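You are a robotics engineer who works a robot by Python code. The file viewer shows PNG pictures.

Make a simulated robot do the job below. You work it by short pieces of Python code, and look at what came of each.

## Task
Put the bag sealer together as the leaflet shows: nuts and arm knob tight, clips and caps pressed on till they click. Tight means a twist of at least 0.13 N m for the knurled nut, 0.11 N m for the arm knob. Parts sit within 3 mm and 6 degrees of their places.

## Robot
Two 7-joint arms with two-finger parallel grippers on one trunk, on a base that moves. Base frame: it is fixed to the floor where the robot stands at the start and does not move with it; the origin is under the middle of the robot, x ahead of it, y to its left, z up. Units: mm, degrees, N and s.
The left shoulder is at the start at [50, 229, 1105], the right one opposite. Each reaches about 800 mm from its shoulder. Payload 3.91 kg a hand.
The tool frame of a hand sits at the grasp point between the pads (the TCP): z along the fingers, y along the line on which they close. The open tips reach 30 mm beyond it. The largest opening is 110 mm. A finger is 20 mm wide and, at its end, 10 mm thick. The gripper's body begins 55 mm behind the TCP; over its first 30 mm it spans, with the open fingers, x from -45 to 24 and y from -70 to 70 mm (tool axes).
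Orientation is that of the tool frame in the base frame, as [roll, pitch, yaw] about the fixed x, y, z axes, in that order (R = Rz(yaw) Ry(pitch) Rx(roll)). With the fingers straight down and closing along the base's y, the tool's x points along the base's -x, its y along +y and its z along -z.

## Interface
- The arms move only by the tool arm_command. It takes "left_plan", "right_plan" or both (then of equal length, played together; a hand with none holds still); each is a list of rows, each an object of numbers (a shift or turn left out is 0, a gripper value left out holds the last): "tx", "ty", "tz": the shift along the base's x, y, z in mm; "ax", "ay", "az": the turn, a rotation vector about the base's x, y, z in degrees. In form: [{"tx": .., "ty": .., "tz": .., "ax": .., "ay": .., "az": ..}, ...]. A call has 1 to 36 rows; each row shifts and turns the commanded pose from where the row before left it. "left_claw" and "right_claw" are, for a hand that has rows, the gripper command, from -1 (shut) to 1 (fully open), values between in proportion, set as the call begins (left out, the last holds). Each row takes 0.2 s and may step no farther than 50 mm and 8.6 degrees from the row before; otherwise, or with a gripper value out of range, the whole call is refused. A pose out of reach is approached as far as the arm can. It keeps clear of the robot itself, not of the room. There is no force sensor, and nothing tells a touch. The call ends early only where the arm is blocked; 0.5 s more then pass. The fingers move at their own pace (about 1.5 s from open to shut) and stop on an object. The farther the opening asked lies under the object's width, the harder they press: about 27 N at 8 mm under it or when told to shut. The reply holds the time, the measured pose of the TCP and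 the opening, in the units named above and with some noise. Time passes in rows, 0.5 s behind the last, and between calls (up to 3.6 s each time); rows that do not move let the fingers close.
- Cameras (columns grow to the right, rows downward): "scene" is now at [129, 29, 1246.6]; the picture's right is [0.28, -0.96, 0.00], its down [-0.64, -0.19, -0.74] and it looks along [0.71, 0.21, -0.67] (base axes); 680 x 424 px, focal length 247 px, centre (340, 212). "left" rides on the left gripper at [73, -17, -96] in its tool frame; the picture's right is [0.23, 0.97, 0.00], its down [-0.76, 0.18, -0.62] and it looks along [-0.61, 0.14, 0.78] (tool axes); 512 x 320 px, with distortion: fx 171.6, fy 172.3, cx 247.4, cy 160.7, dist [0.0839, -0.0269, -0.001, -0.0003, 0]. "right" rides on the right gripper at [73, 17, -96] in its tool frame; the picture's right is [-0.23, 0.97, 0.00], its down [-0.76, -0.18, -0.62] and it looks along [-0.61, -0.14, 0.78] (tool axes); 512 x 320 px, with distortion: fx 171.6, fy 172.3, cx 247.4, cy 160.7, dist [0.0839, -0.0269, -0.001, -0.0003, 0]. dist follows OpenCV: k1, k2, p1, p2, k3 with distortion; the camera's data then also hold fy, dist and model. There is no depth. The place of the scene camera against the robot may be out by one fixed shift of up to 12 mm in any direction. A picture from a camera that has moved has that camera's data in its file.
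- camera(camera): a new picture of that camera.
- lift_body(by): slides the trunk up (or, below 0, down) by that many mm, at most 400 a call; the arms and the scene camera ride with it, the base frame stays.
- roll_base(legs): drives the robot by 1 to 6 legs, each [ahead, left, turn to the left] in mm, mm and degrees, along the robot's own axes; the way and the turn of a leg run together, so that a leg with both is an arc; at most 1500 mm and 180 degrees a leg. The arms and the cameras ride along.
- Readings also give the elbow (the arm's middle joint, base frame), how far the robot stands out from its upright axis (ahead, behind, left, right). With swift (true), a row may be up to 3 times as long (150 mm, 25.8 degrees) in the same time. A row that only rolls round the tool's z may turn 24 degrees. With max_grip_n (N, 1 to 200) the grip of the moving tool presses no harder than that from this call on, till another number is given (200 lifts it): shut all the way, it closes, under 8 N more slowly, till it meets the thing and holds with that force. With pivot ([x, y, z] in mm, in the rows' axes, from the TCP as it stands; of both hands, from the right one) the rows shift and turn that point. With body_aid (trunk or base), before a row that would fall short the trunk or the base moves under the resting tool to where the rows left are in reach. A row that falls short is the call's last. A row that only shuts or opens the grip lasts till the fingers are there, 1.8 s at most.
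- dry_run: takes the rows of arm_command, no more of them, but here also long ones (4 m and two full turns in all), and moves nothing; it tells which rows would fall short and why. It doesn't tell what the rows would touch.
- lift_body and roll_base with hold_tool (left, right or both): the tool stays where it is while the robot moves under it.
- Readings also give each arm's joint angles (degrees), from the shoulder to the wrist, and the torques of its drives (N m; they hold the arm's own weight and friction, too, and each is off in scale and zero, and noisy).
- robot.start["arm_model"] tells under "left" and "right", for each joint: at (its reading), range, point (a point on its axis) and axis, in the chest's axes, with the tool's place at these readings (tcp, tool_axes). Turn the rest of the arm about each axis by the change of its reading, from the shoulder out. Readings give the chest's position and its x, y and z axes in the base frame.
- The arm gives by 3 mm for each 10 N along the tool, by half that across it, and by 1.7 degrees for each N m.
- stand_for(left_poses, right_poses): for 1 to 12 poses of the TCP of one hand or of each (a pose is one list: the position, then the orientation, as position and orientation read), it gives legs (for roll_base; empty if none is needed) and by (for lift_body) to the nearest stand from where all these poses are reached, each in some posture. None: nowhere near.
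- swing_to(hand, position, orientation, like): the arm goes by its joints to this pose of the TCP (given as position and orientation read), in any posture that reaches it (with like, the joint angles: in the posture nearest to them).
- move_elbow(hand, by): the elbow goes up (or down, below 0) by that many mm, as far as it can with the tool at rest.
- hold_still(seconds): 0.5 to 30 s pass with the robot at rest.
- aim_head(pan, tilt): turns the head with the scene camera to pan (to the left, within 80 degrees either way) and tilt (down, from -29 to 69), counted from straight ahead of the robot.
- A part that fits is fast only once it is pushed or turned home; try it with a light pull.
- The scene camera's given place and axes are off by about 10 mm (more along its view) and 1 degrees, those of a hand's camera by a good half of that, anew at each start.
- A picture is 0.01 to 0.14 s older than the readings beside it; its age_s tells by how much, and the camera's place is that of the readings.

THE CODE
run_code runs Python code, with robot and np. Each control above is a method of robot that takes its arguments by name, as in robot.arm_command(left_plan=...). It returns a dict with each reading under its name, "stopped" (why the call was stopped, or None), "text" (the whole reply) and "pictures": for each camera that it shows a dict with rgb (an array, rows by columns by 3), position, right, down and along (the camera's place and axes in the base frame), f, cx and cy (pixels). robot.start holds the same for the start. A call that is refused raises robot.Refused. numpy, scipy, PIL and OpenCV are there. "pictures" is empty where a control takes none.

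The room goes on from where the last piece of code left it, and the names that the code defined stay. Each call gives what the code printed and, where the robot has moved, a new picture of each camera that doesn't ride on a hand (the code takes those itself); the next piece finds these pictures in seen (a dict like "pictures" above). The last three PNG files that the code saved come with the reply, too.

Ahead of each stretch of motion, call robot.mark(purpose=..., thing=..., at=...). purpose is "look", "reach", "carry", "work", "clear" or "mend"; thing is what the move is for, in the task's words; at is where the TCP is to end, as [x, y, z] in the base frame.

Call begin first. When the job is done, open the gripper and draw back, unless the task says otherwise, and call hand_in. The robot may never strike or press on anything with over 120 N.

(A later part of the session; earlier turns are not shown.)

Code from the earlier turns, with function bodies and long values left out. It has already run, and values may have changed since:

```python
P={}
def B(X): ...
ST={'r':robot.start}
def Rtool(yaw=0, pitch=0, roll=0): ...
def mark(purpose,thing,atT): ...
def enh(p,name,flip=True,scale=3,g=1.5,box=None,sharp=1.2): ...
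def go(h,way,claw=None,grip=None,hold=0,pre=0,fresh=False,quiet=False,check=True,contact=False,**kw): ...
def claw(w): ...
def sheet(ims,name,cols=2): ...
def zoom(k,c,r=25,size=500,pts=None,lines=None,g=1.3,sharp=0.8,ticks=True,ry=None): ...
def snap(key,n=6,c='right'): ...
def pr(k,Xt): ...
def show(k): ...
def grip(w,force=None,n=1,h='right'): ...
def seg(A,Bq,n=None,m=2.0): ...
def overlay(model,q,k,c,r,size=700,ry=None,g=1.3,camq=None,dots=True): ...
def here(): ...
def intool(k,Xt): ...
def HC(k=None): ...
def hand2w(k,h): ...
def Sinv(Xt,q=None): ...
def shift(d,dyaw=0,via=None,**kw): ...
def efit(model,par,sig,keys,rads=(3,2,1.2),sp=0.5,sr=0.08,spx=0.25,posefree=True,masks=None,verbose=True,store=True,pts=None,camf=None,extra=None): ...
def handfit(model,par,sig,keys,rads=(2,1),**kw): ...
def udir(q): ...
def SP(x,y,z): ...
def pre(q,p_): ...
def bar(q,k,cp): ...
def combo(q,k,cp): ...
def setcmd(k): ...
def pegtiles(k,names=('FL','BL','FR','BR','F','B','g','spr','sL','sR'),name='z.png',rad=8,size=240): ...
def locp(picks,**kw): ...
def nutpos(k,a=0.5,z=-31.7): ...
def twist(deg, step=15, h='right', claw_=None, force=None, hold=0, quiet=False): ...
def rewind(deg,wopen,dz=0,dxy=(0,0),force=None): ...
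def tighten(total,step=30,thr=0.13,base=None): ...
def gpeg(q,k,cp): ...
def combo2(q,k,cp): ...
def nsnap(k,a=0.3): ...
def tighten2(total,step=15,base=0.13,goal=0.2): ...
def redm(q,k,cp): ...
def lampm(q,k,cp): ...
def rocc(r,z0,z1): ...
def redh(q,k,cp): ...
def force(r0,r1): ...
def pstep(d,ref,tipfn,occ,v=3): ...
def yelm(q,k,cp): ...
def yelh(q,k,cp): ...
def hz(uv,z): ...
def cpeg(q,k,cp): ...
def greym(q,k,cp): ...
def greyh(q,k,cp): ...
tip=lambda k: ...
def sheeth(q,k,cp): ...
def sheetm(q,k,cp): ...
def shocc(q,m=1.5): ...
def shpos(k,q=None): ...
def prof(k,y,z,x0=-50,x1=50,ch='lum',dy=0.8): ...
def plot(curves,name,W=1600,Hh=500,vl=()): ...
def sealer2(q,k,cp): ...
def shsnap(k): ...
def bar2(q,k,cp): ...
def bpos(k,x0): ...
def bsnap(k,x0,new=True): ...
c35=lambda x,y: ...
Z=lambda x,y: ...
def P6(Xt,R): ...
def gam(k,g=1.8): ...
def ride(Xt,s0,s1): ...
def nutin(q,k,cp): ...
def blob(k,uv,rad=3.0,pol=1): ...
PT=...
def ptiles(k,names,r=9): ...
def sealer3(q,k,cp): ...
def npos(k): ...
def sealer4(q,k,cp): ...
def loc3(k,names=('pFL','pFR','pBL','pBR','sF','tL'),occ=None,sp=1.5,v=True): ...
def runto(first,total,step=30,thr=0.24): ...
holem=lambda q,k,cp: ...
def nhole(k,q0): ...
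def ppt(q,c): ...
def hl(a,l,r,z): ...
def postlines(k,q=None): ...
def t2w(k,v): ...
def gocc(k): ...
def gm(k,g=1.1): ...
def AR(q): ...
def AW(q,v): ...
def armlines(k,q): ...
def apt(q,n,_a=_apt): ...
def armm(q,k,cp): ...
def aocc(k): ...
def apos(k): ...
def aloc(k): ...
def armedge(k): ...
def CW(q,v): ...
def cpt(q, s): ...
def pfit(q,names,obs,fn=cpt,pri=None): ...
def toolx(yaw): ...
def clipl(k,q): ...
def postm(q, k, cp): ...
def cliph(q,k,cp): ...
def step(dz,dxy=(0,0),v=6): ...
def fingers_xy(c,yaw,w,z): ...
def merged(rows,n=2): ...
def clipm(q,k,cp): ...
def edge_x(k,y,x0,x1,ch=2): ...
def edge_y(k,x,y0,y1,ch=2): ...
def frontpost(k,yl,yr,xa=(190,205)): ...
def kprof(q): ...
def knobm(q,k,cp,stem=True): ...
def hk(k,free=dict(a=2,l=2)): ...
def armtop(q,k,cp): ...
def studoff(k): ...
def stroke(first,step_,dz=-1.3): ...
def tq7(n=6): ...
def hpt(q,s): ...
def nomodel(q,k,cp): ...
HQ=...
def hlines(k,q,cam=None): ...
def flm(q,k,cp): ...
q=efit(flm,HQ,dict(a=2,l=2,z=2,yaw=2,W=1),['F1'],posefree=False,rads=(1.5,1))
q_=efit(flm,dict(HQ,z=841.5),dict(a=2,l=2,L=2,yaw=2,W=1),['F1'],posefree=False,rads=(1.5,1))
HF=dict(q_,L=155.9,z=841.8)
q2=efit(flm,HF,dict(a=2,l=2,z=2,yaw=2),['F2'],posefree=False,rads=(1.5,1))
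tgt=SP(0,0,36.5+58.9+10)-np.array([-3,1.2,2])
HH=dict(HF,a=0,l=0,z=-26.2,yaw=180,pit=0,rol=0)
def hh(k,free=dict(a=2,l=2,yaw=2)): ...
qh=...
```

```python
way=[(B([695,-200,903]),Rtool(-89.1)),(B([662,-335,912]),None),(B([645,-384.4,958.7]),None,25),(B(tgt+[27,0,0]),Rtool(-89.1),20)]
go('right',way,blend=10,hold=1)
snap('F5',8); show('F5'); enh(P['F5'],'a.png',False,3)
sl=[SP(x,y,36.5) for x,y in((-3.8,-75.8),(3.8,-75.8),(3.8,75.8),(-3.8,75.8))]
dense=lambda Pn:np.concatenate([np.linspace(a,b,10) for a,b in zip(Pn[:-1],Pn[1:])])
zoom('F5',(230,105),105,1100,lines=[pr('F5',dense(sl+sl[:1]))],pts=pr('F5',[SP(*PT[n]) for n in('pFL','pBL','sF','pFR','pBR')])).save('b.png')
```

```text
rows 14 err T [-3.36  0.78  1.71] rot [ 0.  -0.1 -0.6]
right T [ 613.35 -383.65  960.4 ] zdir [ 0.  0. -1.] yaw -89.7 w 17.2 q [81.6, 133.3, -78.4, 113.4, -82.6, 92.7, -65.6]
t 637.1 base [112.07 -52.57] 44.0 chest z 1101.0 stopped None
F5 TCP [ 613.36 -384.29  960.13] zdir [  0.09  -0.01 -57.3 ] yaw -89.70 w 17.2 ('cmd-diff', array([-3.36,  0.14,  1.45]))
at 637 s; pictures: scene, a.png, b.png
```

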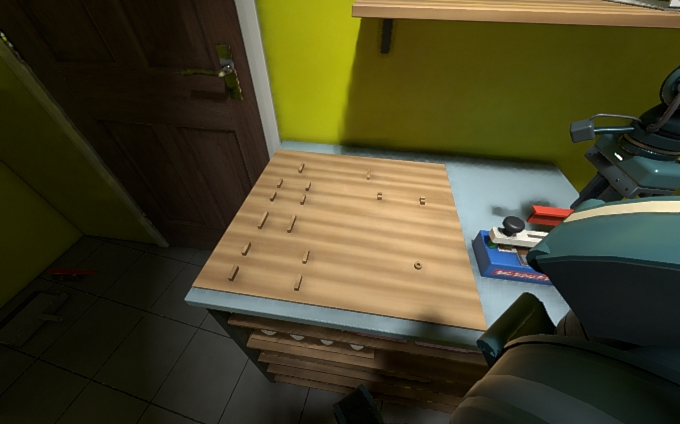

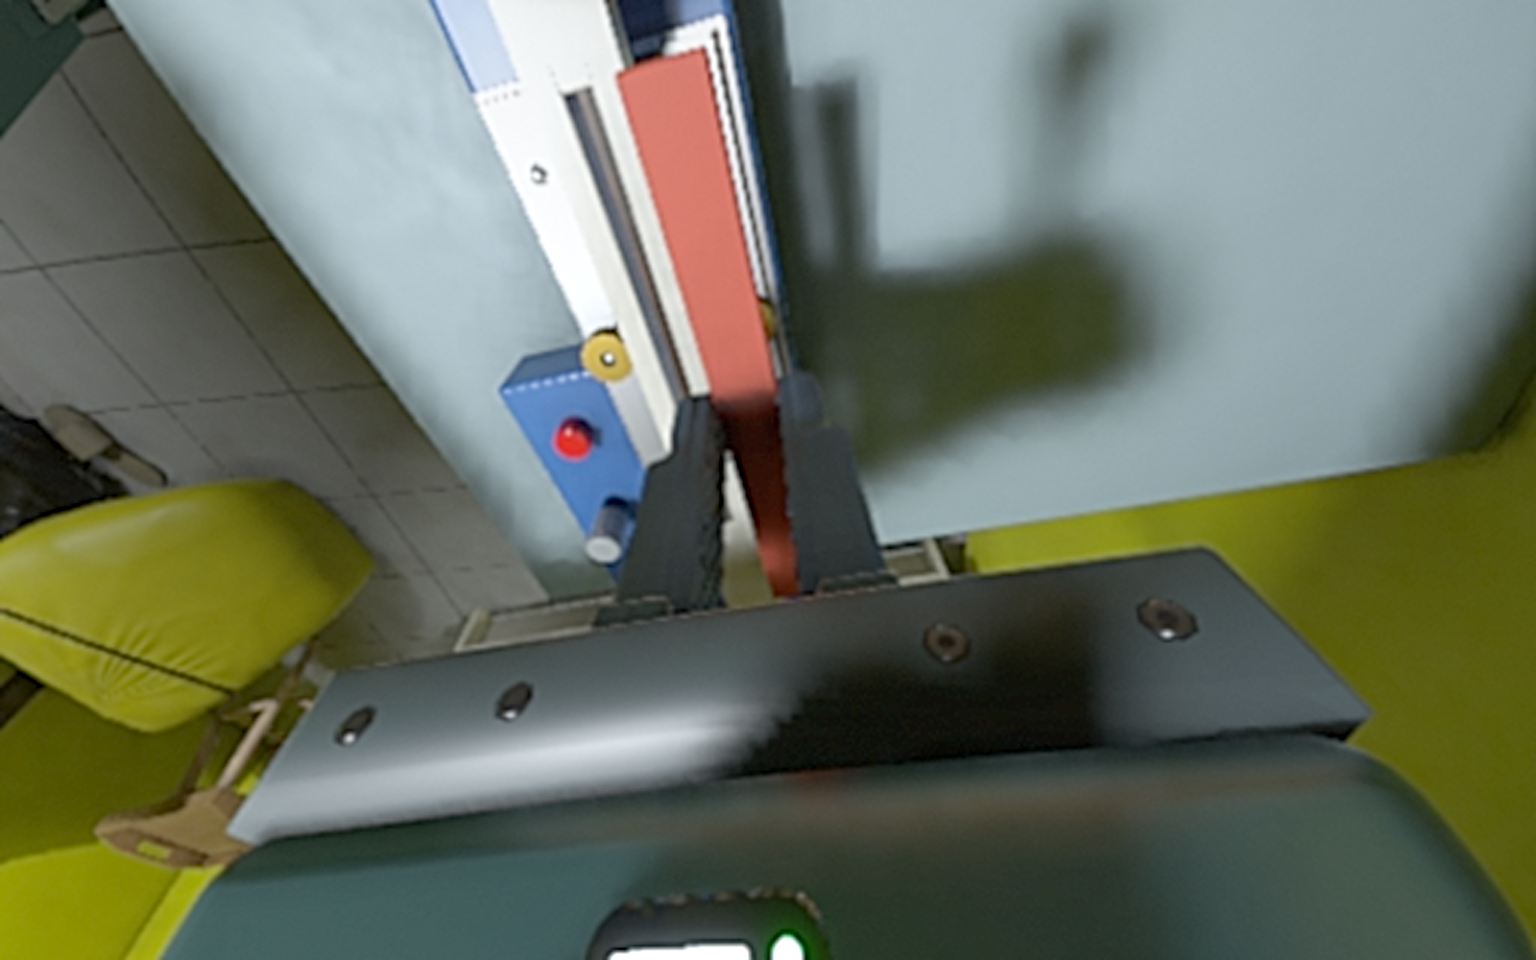

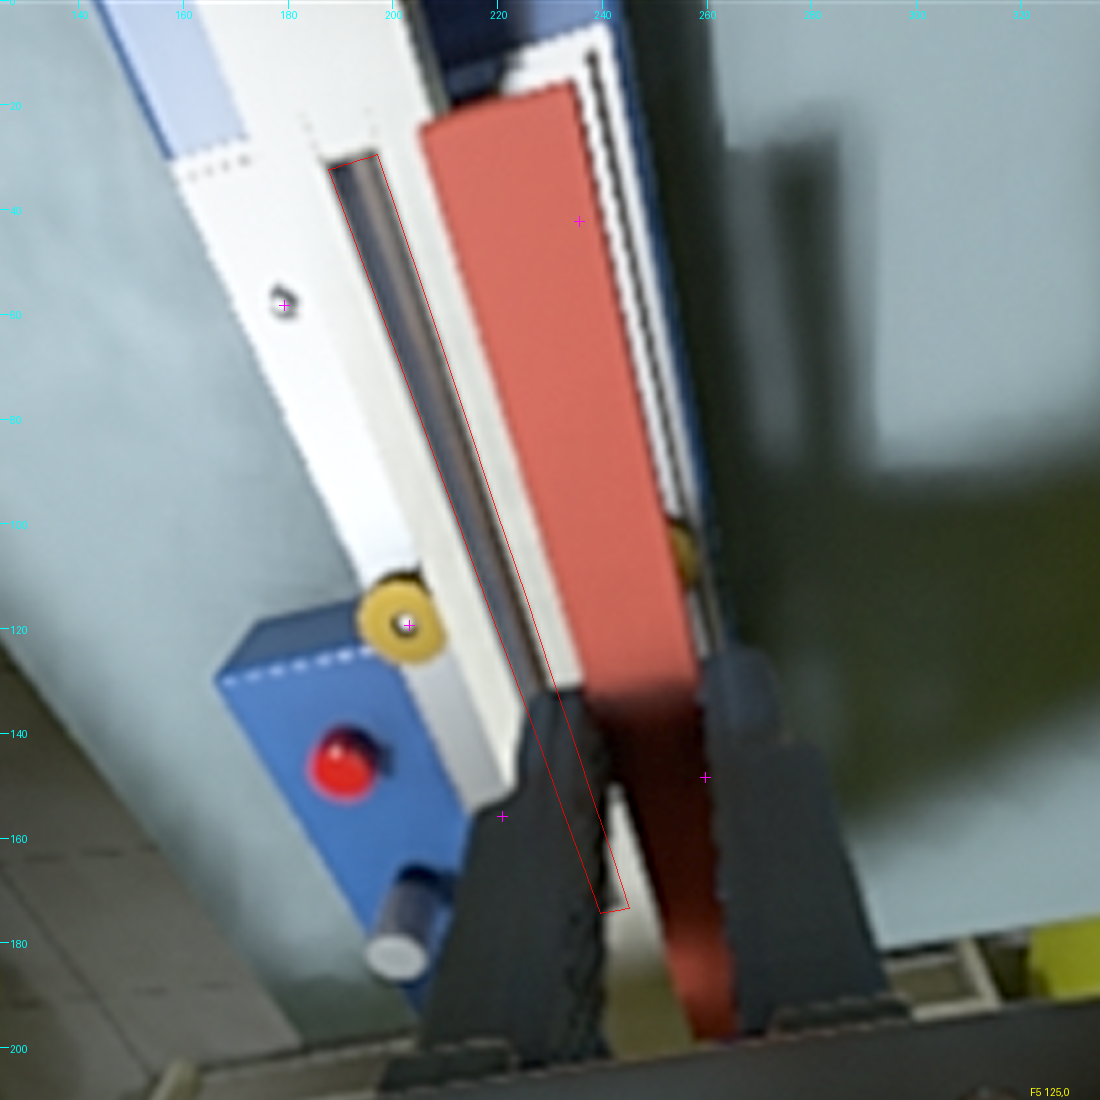

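```python
def SLW(q,x,y,z=0): return SP(x+q['dx']-q['dyaw']*y/57.3,y+q['dy'],q['zt']+z)
def slotm(q,k,cp):
    s=q['sw']; h=q['hl']
    E=[(seg(SLW(q,-s,h),SLW(q,-s,-8),24,2),'lum',0),(seg(SLW(q,s,h),SLW(q,s,-8),24,2),'lum',0),(seg(SLW(q,-s,h),SLW(q,s,h),4,1.5),'lum',0),(seg(SLW(q,s,-64),SLW(q,s,-h),4,1.5),'lum',0)]
    return E
P['F5']['occ']=[]
SL=efit(slotm,dict(dx=-0.5,dy=0.5,dyaw=0,zt=36.5,sw=3.8,hl=75.8),dict(dx=2,dy=2,dyaw=1,sw=0.5),['F5'],posefree=False,rads=(1.5,1))
P['F5']['fch']={'front':('g',0),'back':('g',0)}
qh=hh('F5')
def handle_w(k,q=None):
    q=q or qh; return [hand2w(k,CW(q,[e*74,0,-q['H']])) for e in(1,-1)]
hl_,hr_=handle_w('F5'); print('blade',Sinv(hl_),Sinv(hr_)); print('slot',Sinv(SLW(SL,0,74)),Sinv(SLW(SL,0,-74)))
sheet([overlay(slotm,SL,'F5',(195,35),25,700,g=1),overlay(slotm,SL,'F5',(228,125),25,700,g=1),overlay(slotm,SL,'F5',(243,168),15,700,g=1.3)],'a.png',2)
print([ (n,blob('F5',pr('F5',[SP(*PT[n])])[0],2.5)-pr('F5',[SP(*PT[n])])[0]) for n in('pFL','sF')])
```

```text
dx=-0.87(0.07) dy=0.85(0.07) dyaw=-0.54(0.08) sw=3.87(0.03)
  F5 52 med 0.08 in 1.00 
a=-0.28(0.04) l=0.12(0.05) yaw=180.13(0.05)
  F5 50 med 0.15 in 0.88 
blade [27.08 72.92 45.99] [ 26.61 -75.08  46.02]
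slot [-0.17 74.85 36.5 ] [ -1.56 -73.15  36.5 ]
[('pFL', array([-2.35,  0.04])), ('sF', array([-0.64, -0.81]))]
at 637 s; pictures: a.png
```

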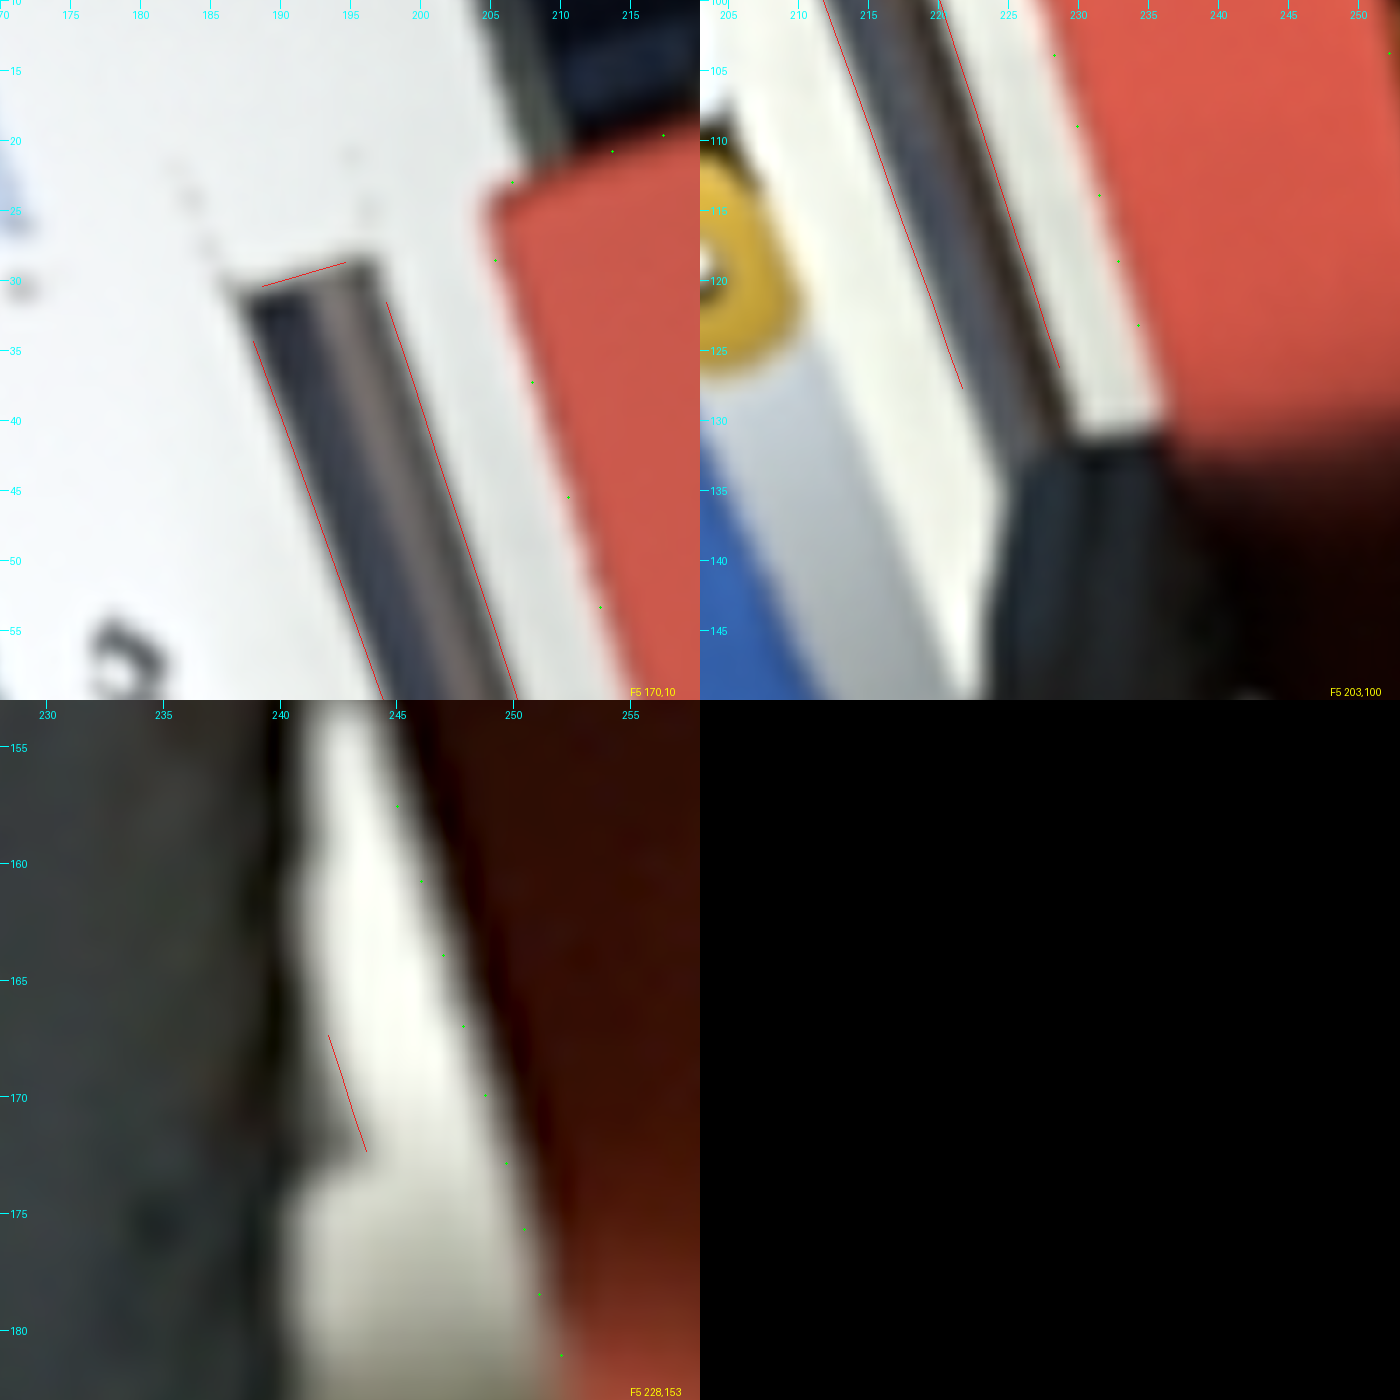

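```python
def armrear(q,k,cp):
    y0,y1=P[k].get('yr',(-5,95)); return [(seg(SLW(q,q['aw'],y0),SLW(q,q['aw'],y1),24,1),'lum',1)]
P['F5']['yr']=(79,94)
SL=efit(armrear,dict(SL,aw=13),dict(aw=2),['F5'],posefree=False,rads=(1.5,1))
d=SP(-27.7,1.8,0)-SP(0,0,0); d[2]=-5.5
shift(d+[-0.3,0,0],dyaw=-0.36,via=d*[0.85,0.85,0.2],v=12,blend=4,hold=1)
r0=ST['r']
snap('F6',8); show('F6'); enh(P['F6'],'a.png',False,3)
P['F6']['occ']=[]; P['F6']['yr']=(5,92)
S6=efit(armrear,SL,dict(dx=2,dyaw=1),['F6'],posefree=False,rads=(2,1))
overlay(armrear,S6,'F6',(240,75),75,1000,g=1).save('b.png')
hl_,hr_=handle_w('F6'); print('blade',Sinv(hl_),Sinv(hr_)); print('slot',Sinv(SLW(S6,0,74)),Sinv(SLW(S6,0,-74)))
```

```text
aw=13.10(0.05)
  F5 13 med 0.03 in 1.00 
rows 5 err T [-3.15  1.85  1.91] rot [ 0.1  -0.1  -0.64]
right T [ 585.55 -381.09  955.1 ] zdir [ 0.  0. -1.] yaw -90.1 w 17.2 q [82.1, 138.3, -79.8, 119.2, -82.6, 91.3, -64.4]
t 638.2 base [112.2  -52.51] 44.0 chest z 1101.0 stopped None
F6 TCP [ 585.33 -381.28  954.75] zdir [  0.17   0.08 -57.3 ] yaw -90.15 w 17.2 ('cmd-diff', array([-3.37,  1.65,  1.56]))
dx=-0.19(0.11) dyaw=0.23(0.12)
  F6 22 med 0.11 in 1.00 
blade [-0.24 76.32 40.73] [ -1.88 -71.67  40.52]
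slot [-0.49 74.85 36.5 ] [  0.1  -73.15  36.5 ]
at 638 s; pictures: scene, a.png, b.png
```

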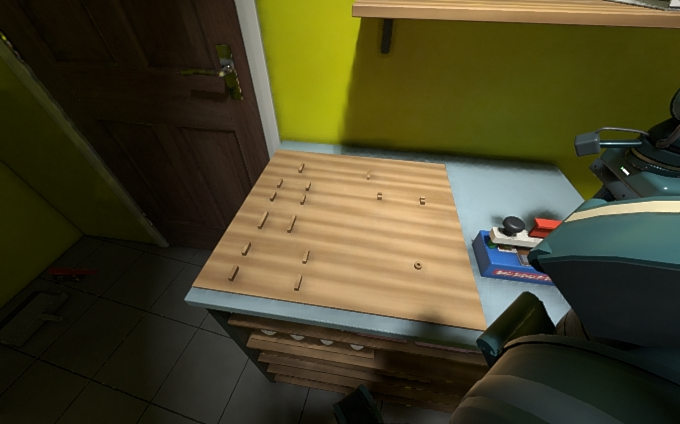

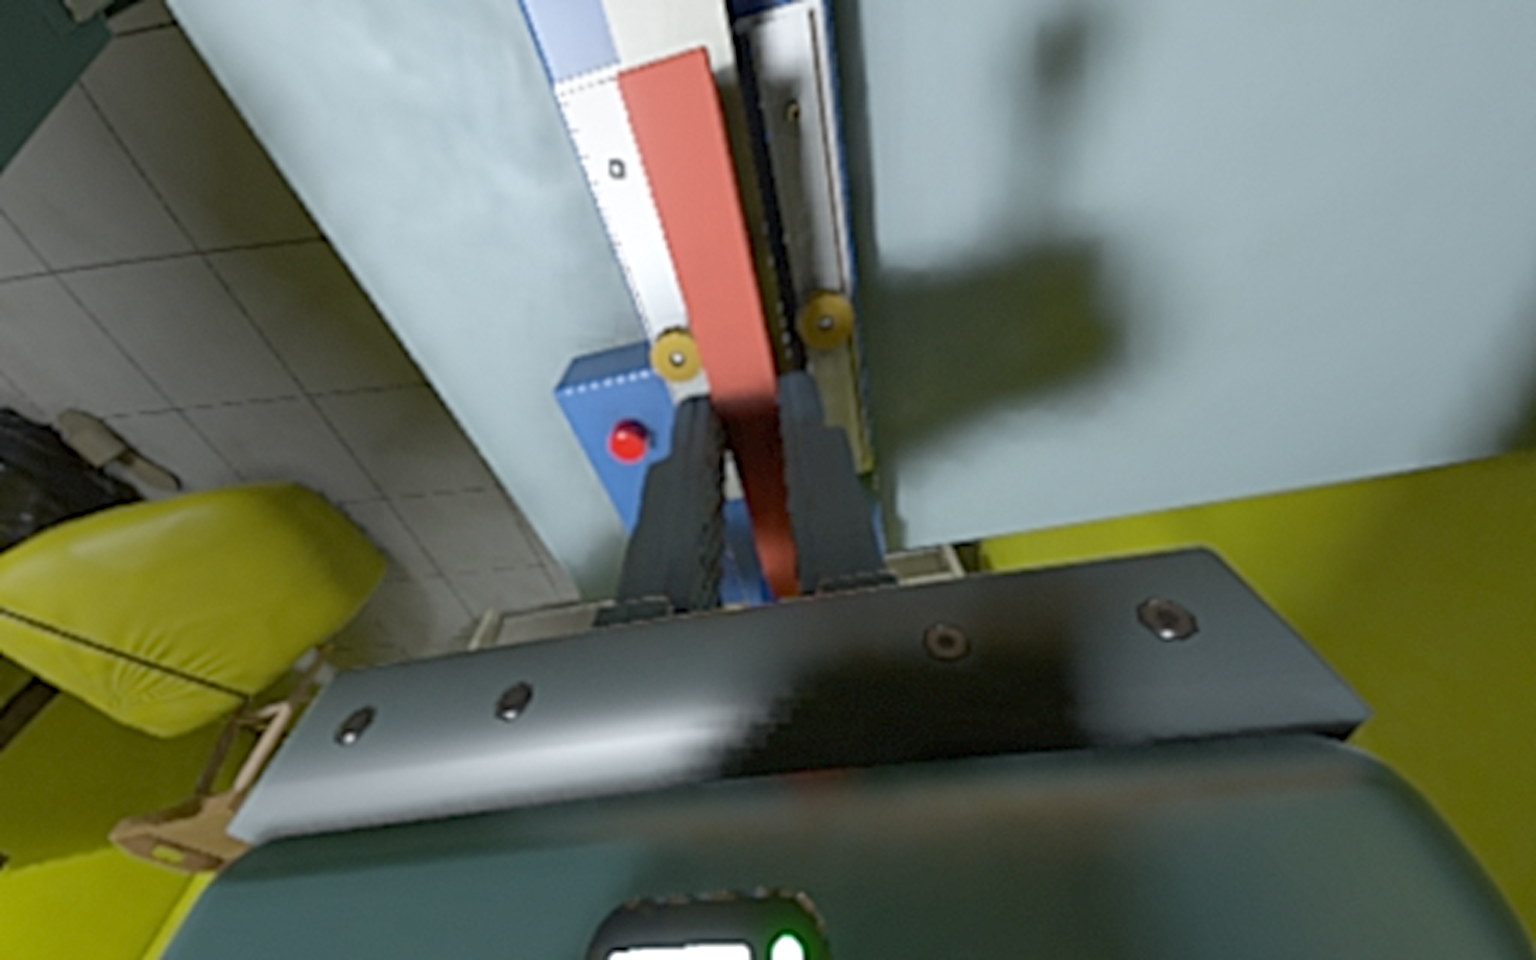

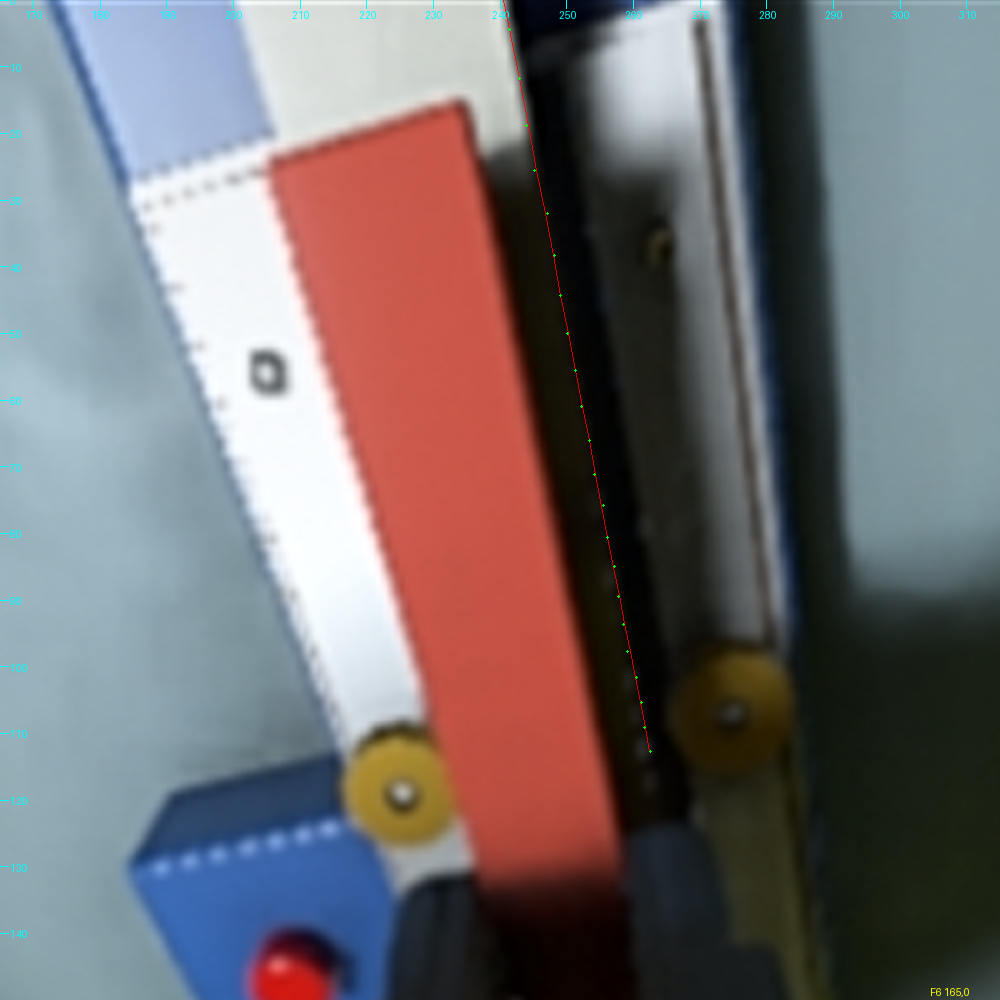

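```python
for k in('F5','F6','Ed','Ec'): P[k].pop('dp',None)
T_={'pFL':(-28,60,9),'pBL':(28,60,9),'sF':(-28,0,16.2),'sB':(28,0,16.2),'pBR':(28,-60,9)}
ims=[]
for k,ns in(('F5',('pFL','sF')),('F6',('pFL','sF','pBL','sB')),('Ed',('pBL','sB','pBR','sF'))):
    for n in ns:
        uv=pr(k,[SP(*T_[n])])[0]; ims.append(zoom(k,uv,8,360,g=1.2,sharp=0.3,pts=[uv]))
ims+= [zoom('Ed',pr('Ed',[p])[0],8,360,g=1.2,sharp=0.3,pts=pr('Ed',sl)) for p in(SP(0,-74,36.5),SP(0,74,36.5))]
sheet(ims,'a.png',4)
sheet([zoom('F6',c,16,600,g=g_,sharp=0.2,lines=[pr('F6',dense([SP(13,-10,36.5),SP(13,95,36.5)])),pr('F6',dense([SP(-13,-10,36.5),SP(-13,95,36.5)]))]) for c,g_ in(((243,16),1.2),((252,60),2.2),((260,104),2.2),((205,14),0.8))],'b.png',2)
```

```text
at 638 s; pictures: a.png, b.png
```

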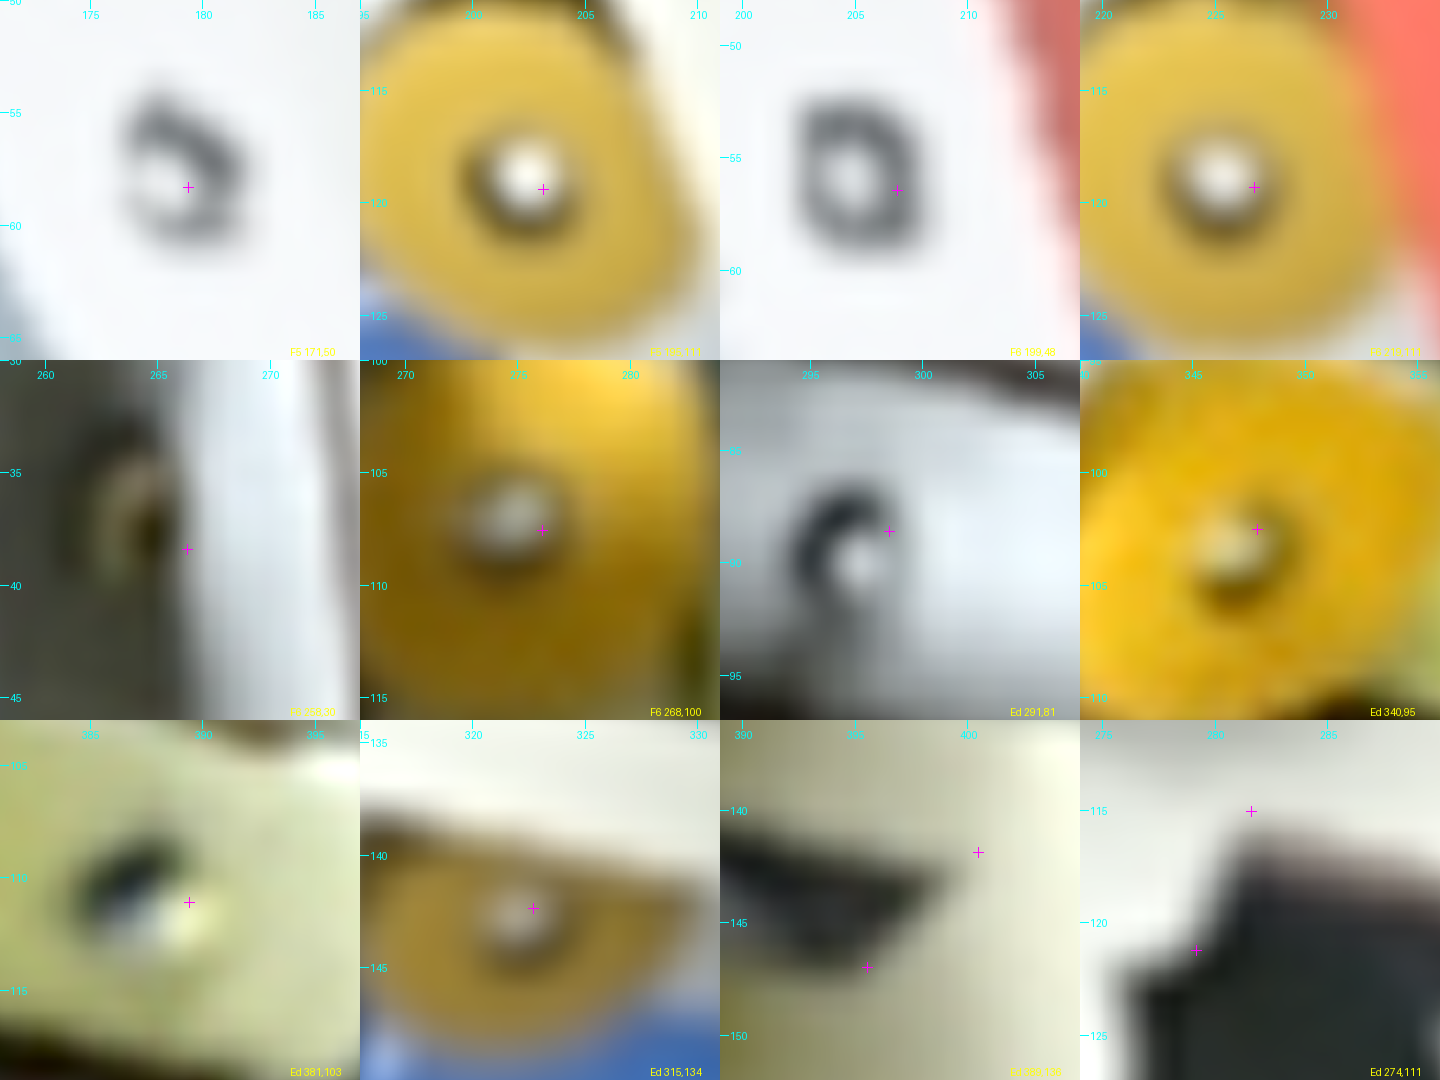

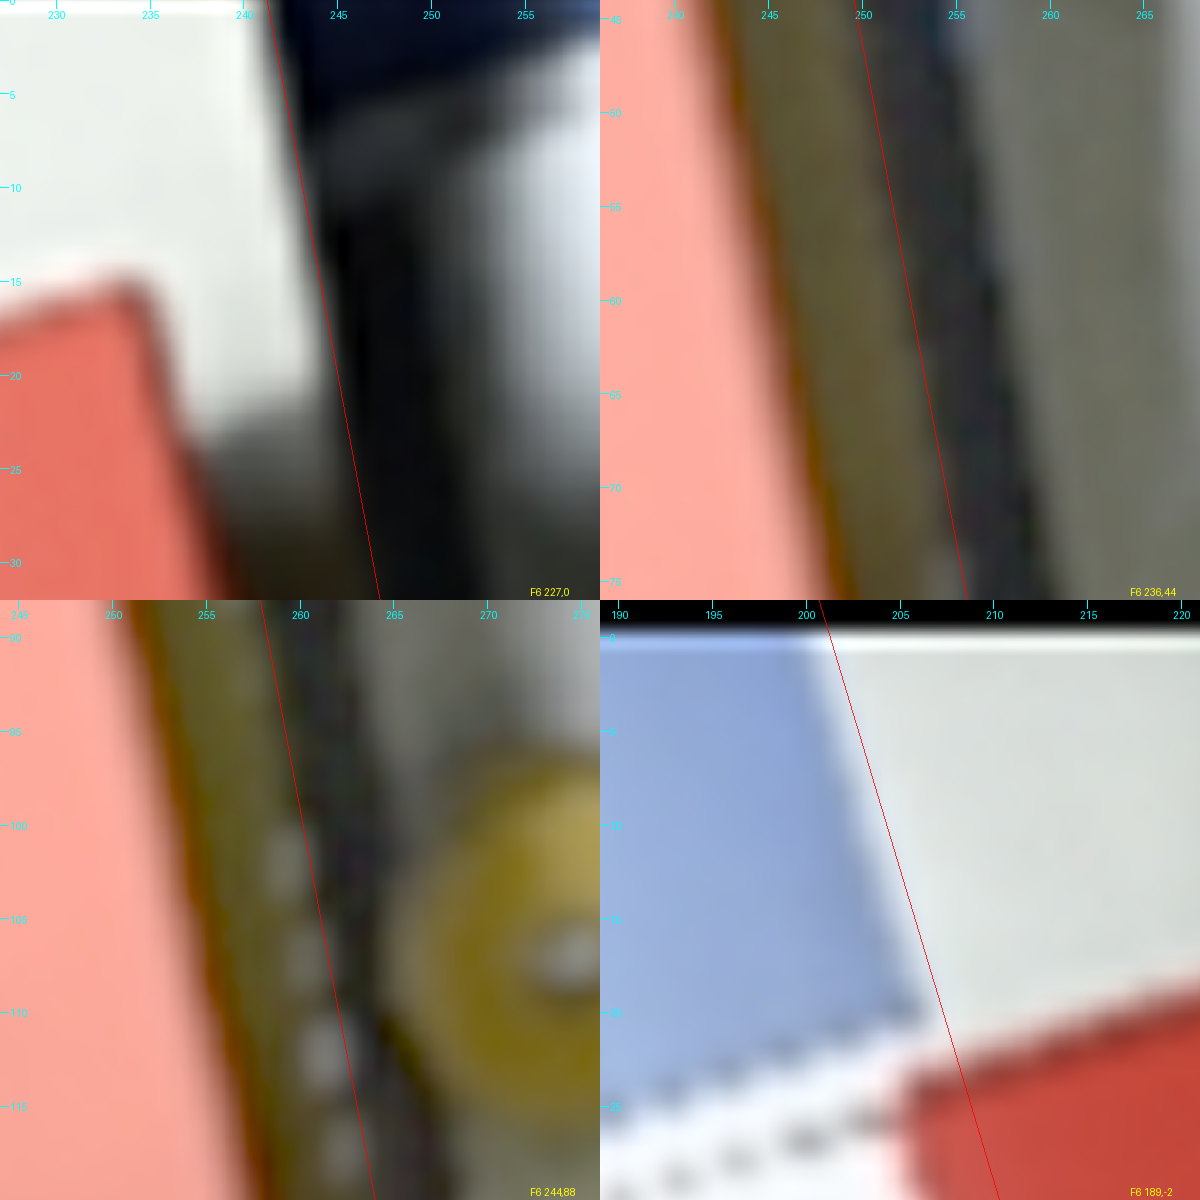

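```python
shift([0,-1.3,-6.5],dyaw=0.3,via=[0,-1.3,-2],v=5,blend=1,hold=1,contact=True)
F=force(r0,ST['r']); print(F)
snap('F7',6); show('F7'); P['F7']['fch']={'front':('g',0),'back':('r',0)}; q7_=hh('F7',dict(a=2,l=2,yaw=2,pit=0.001))
hl_,hr_=handle_w('F7'); print('blade',Sinv(hl_),Sinv(hr_))
sheet([zoom(k,(240,75),75,900,g=1.4) for k in('F6','F7')],'a.png')
```

```text
rows 4 err T [-2.92  0.87  0.51] rot [ 0.   -0.1  -0.54]
right T [ 585.78 -383.36  947.2 ] zdir [ 0.  0. -1.] yaw -89.7 w 17.2 q [82.2, 138.4, -81.1, 119.2, -83.2, 90.3, -65.1]
t 639.3 base [112.11 -52.48] 44.0 chest z 1101.0 stopped None
[-0.38 -0.19  2.4 ]
F7 TCP [ 586.06 -383.11  947.28] zdir [  0.14  -0.02 -57.3 ] yaw -89.71 w 17.2 ('cmd-diff', array([-2.64,  1.12,  0.59]))
a=-0.28(0.04) l=-0.07(0.06) yaw=180.07(0.06) pit=-0.00(0.00)
  F7 51 med 0.12 in 0.86 
blade [-0.14 74.38 33.12] [ -0.65 -73.62  33.18]
at 639 s; pictures: scene, a.png
```

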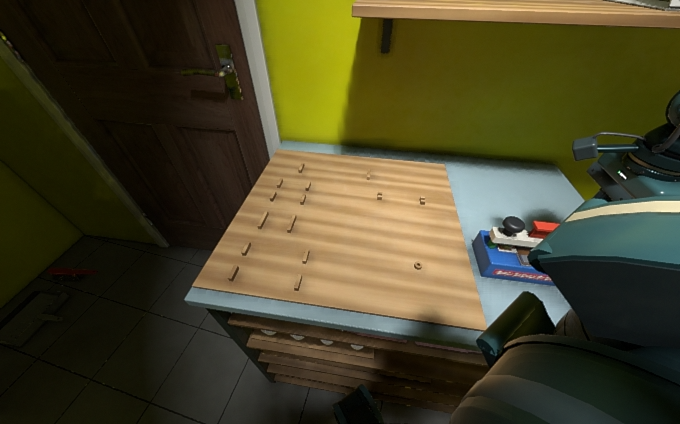

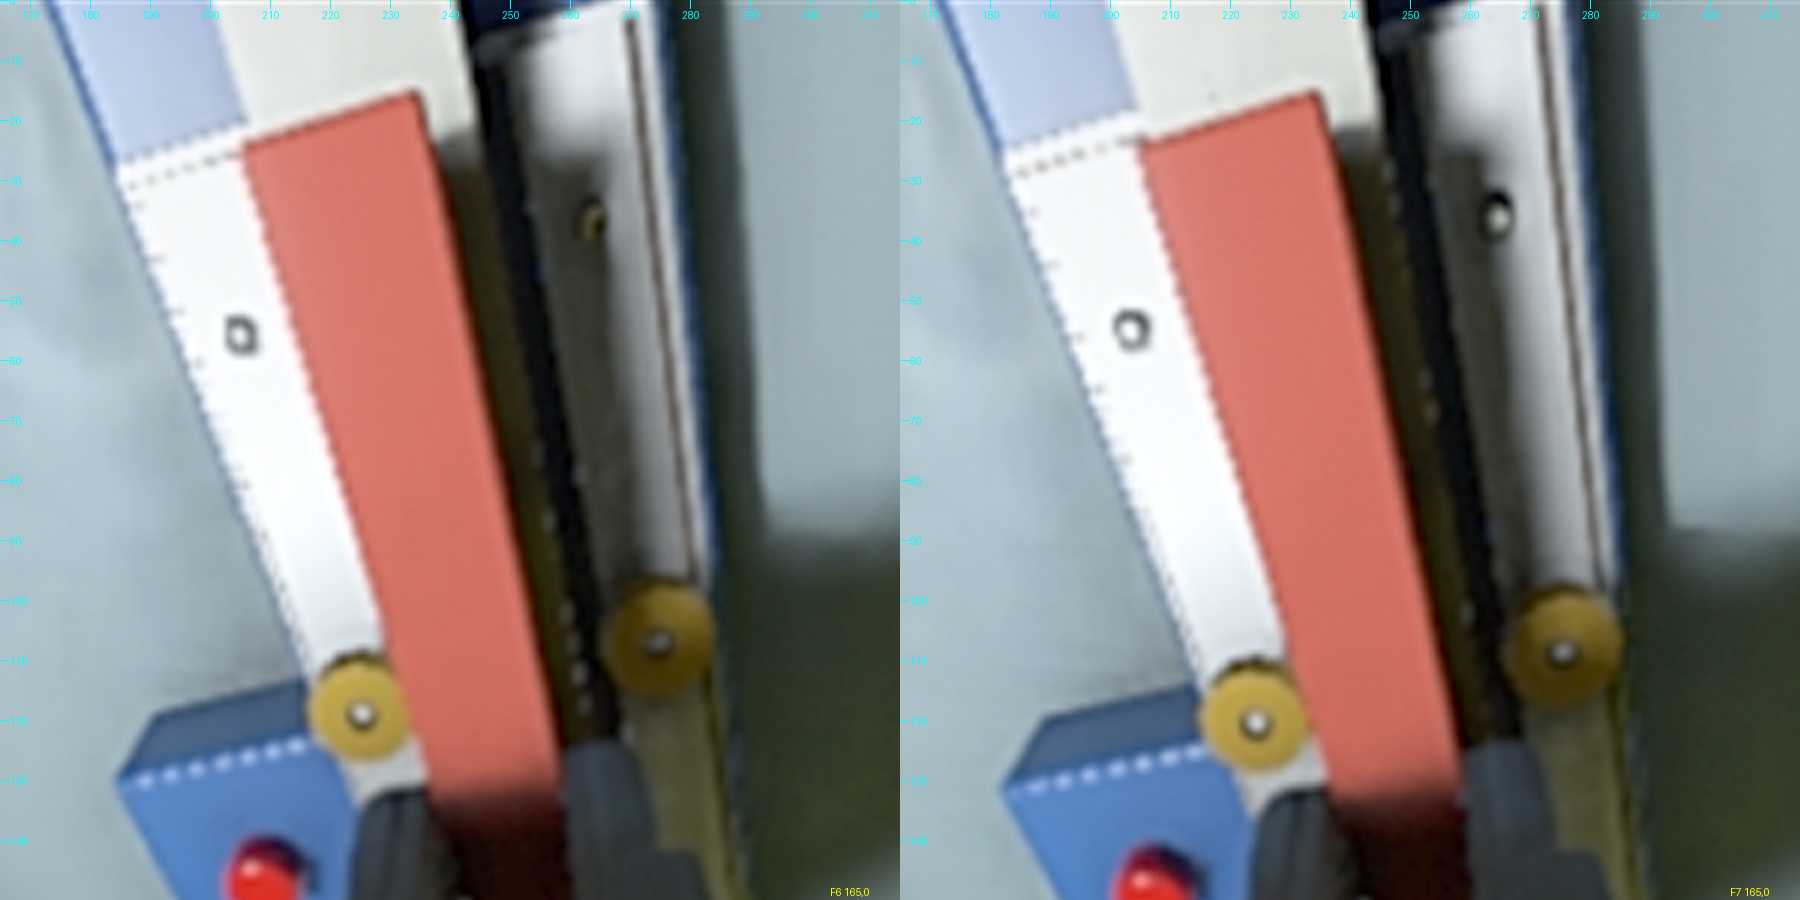

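```python
r0=ST['r']
F=step(-10,v=8); snap('F8',4); P['F8']['fch']=P['F7']['fch']; hh('F8')
if F[2]>-6:
    F=step(-11.5,v=8); snap('F9',4); show('F9'); P['F9']['fch']=P['F7']['fch']; hh('F9')
sheet([zoom(k,(240,75),75,900,g=1.4) for k in('F8','F9') if k in P],'a.png')
```

```text
cmd z 936.7 TCP [ 585.08 -383.71  939.7 ] F [ 1.23 -0.03 -3.54] w 17.2
a=-0.27(0.04) l=-0.20(0.06) yaw=179.89(0.06)
  F8 38 med 0.14 in 0.92 
cmd z 925.2 TCP [ 586.27 -382.7   927.7 ] F [ 1.43  0.43 -3.81] w 17.2
F9 TCP [ 585.43 -383.25  926.62] zdir [  0.11   0.03 -57.3 ] yaw -89.68 w 17.2 ('cmd-diff', array([-3.27,  0.98,  1.43]))
a=-0.29(0.04) l=-0.02(0.05) yaw=180.16(0.05)
  F9 49 med 0.11 in 1.00
at 641 s; pictures: scene, a.png
```

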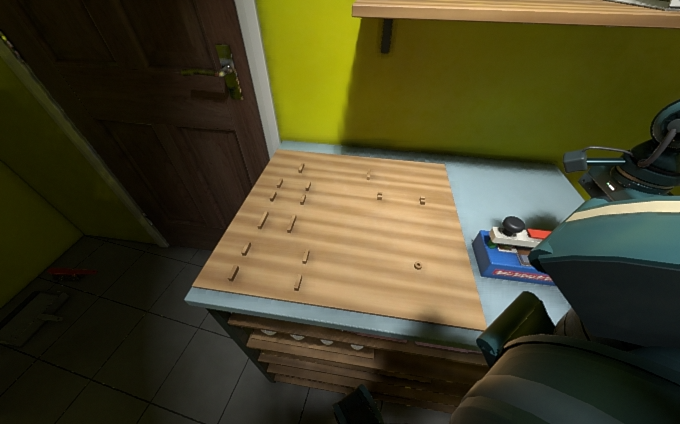

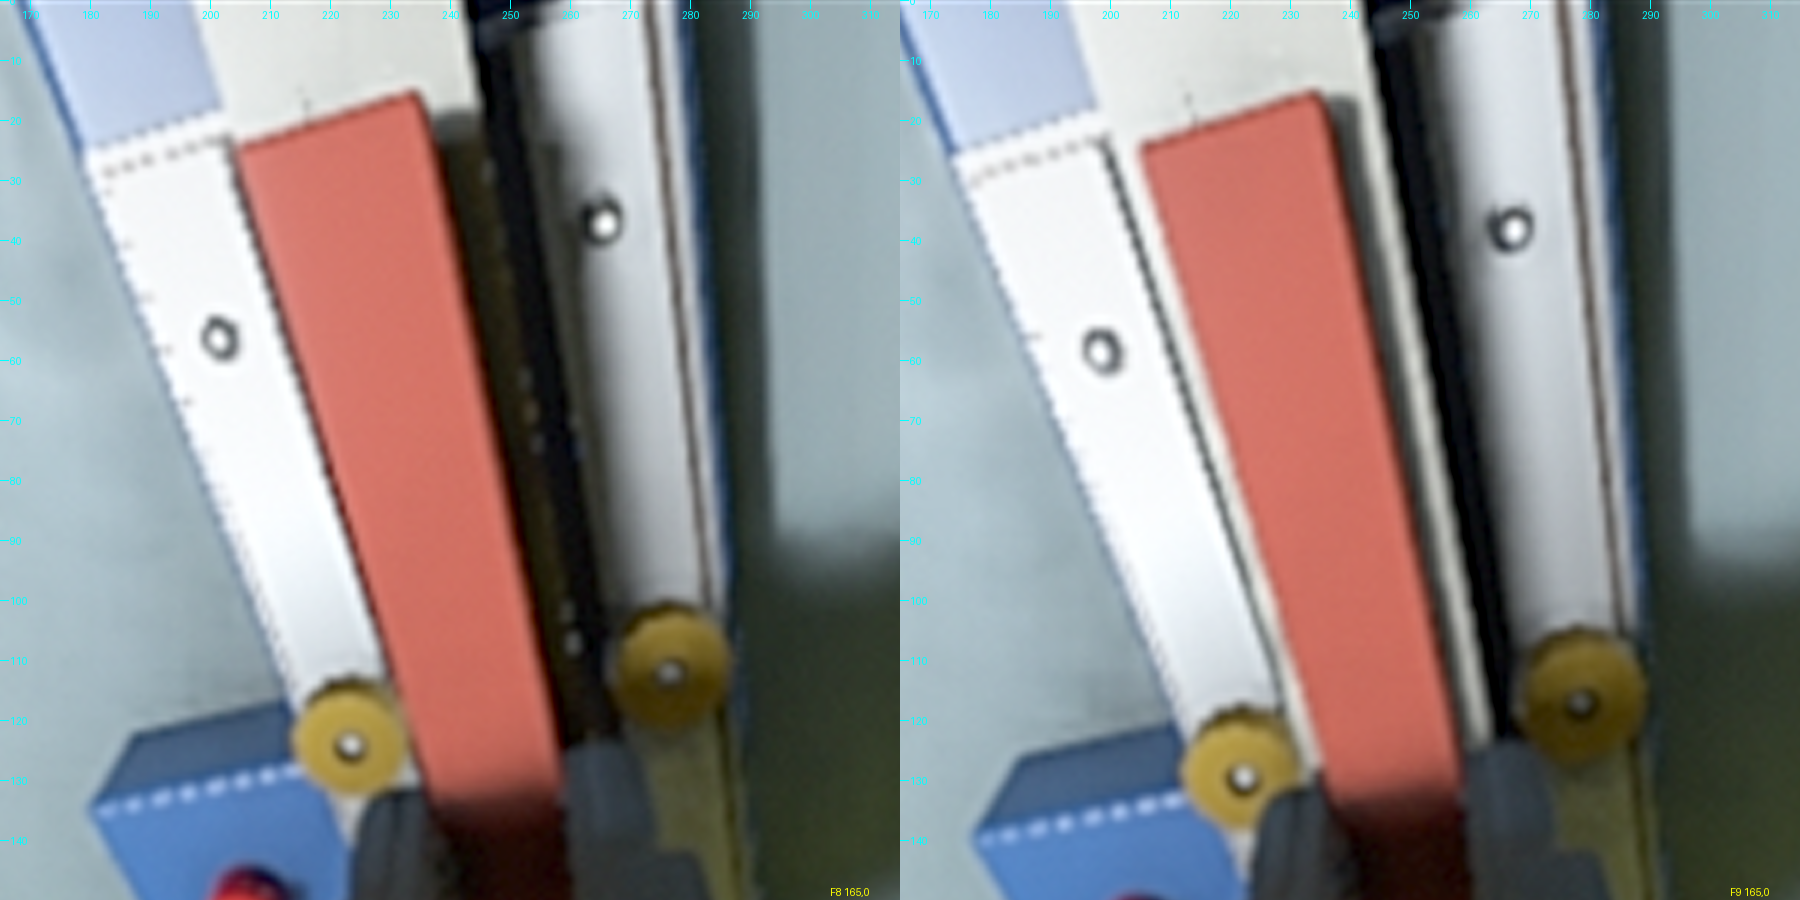

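```python
mark('work','red handle',here()+[0,0,-4])
r0=ST['r']
for k,dz in(('Fa',-4.5),('Fb',-2.5),('Fc',-3)):
    F=step(dz); snap(k,4); show(k)
    if F[2]<-17: break
sheet([zoom(k,(232,40),40,900,g=1.4) for k in('F9','Fa','Fb','Fc') if k in P],'a.png')
```

```text
cmd z 920.7 TCP [ 584.9 -384.4  923.7] F [-0.81  0.4  -2.64] w 17.2
Fa TCP [ 585.59 -383.83  923.47] zdir [  0.1    0.08 -57.3 ] yaw -89.72 w 17.2 ('cmd-diff', array([-3.11,  0.4 ,  2.79]))
cmd z 918.2 TCP [ 584.81 -384.36  923.6 ] F [ -0.63   0.51 -10.68] w 17.2
Fb TCP [ 585.56 -383.79  923.41] zdir [  0.19   0.08 -57.3 ] yaw -89.72 w 17.2 ('cmd-diff', array([-3.14,  0.44,  5.23]))
cmd z 915.2 TCP [ 584.85 -384.27  923.6 ] F [ -0.24   1.15 -20.73] w 17.2
Fc TCP [ 585.53 -383.71  923.36] zdir [  0.21   0.08 -57.3 ] yaw -89.72 w 17.2 ('cmd-diff', array([-3.17,  0.52,  8.18]))
at 643 s; pictures: scene, a.png
```

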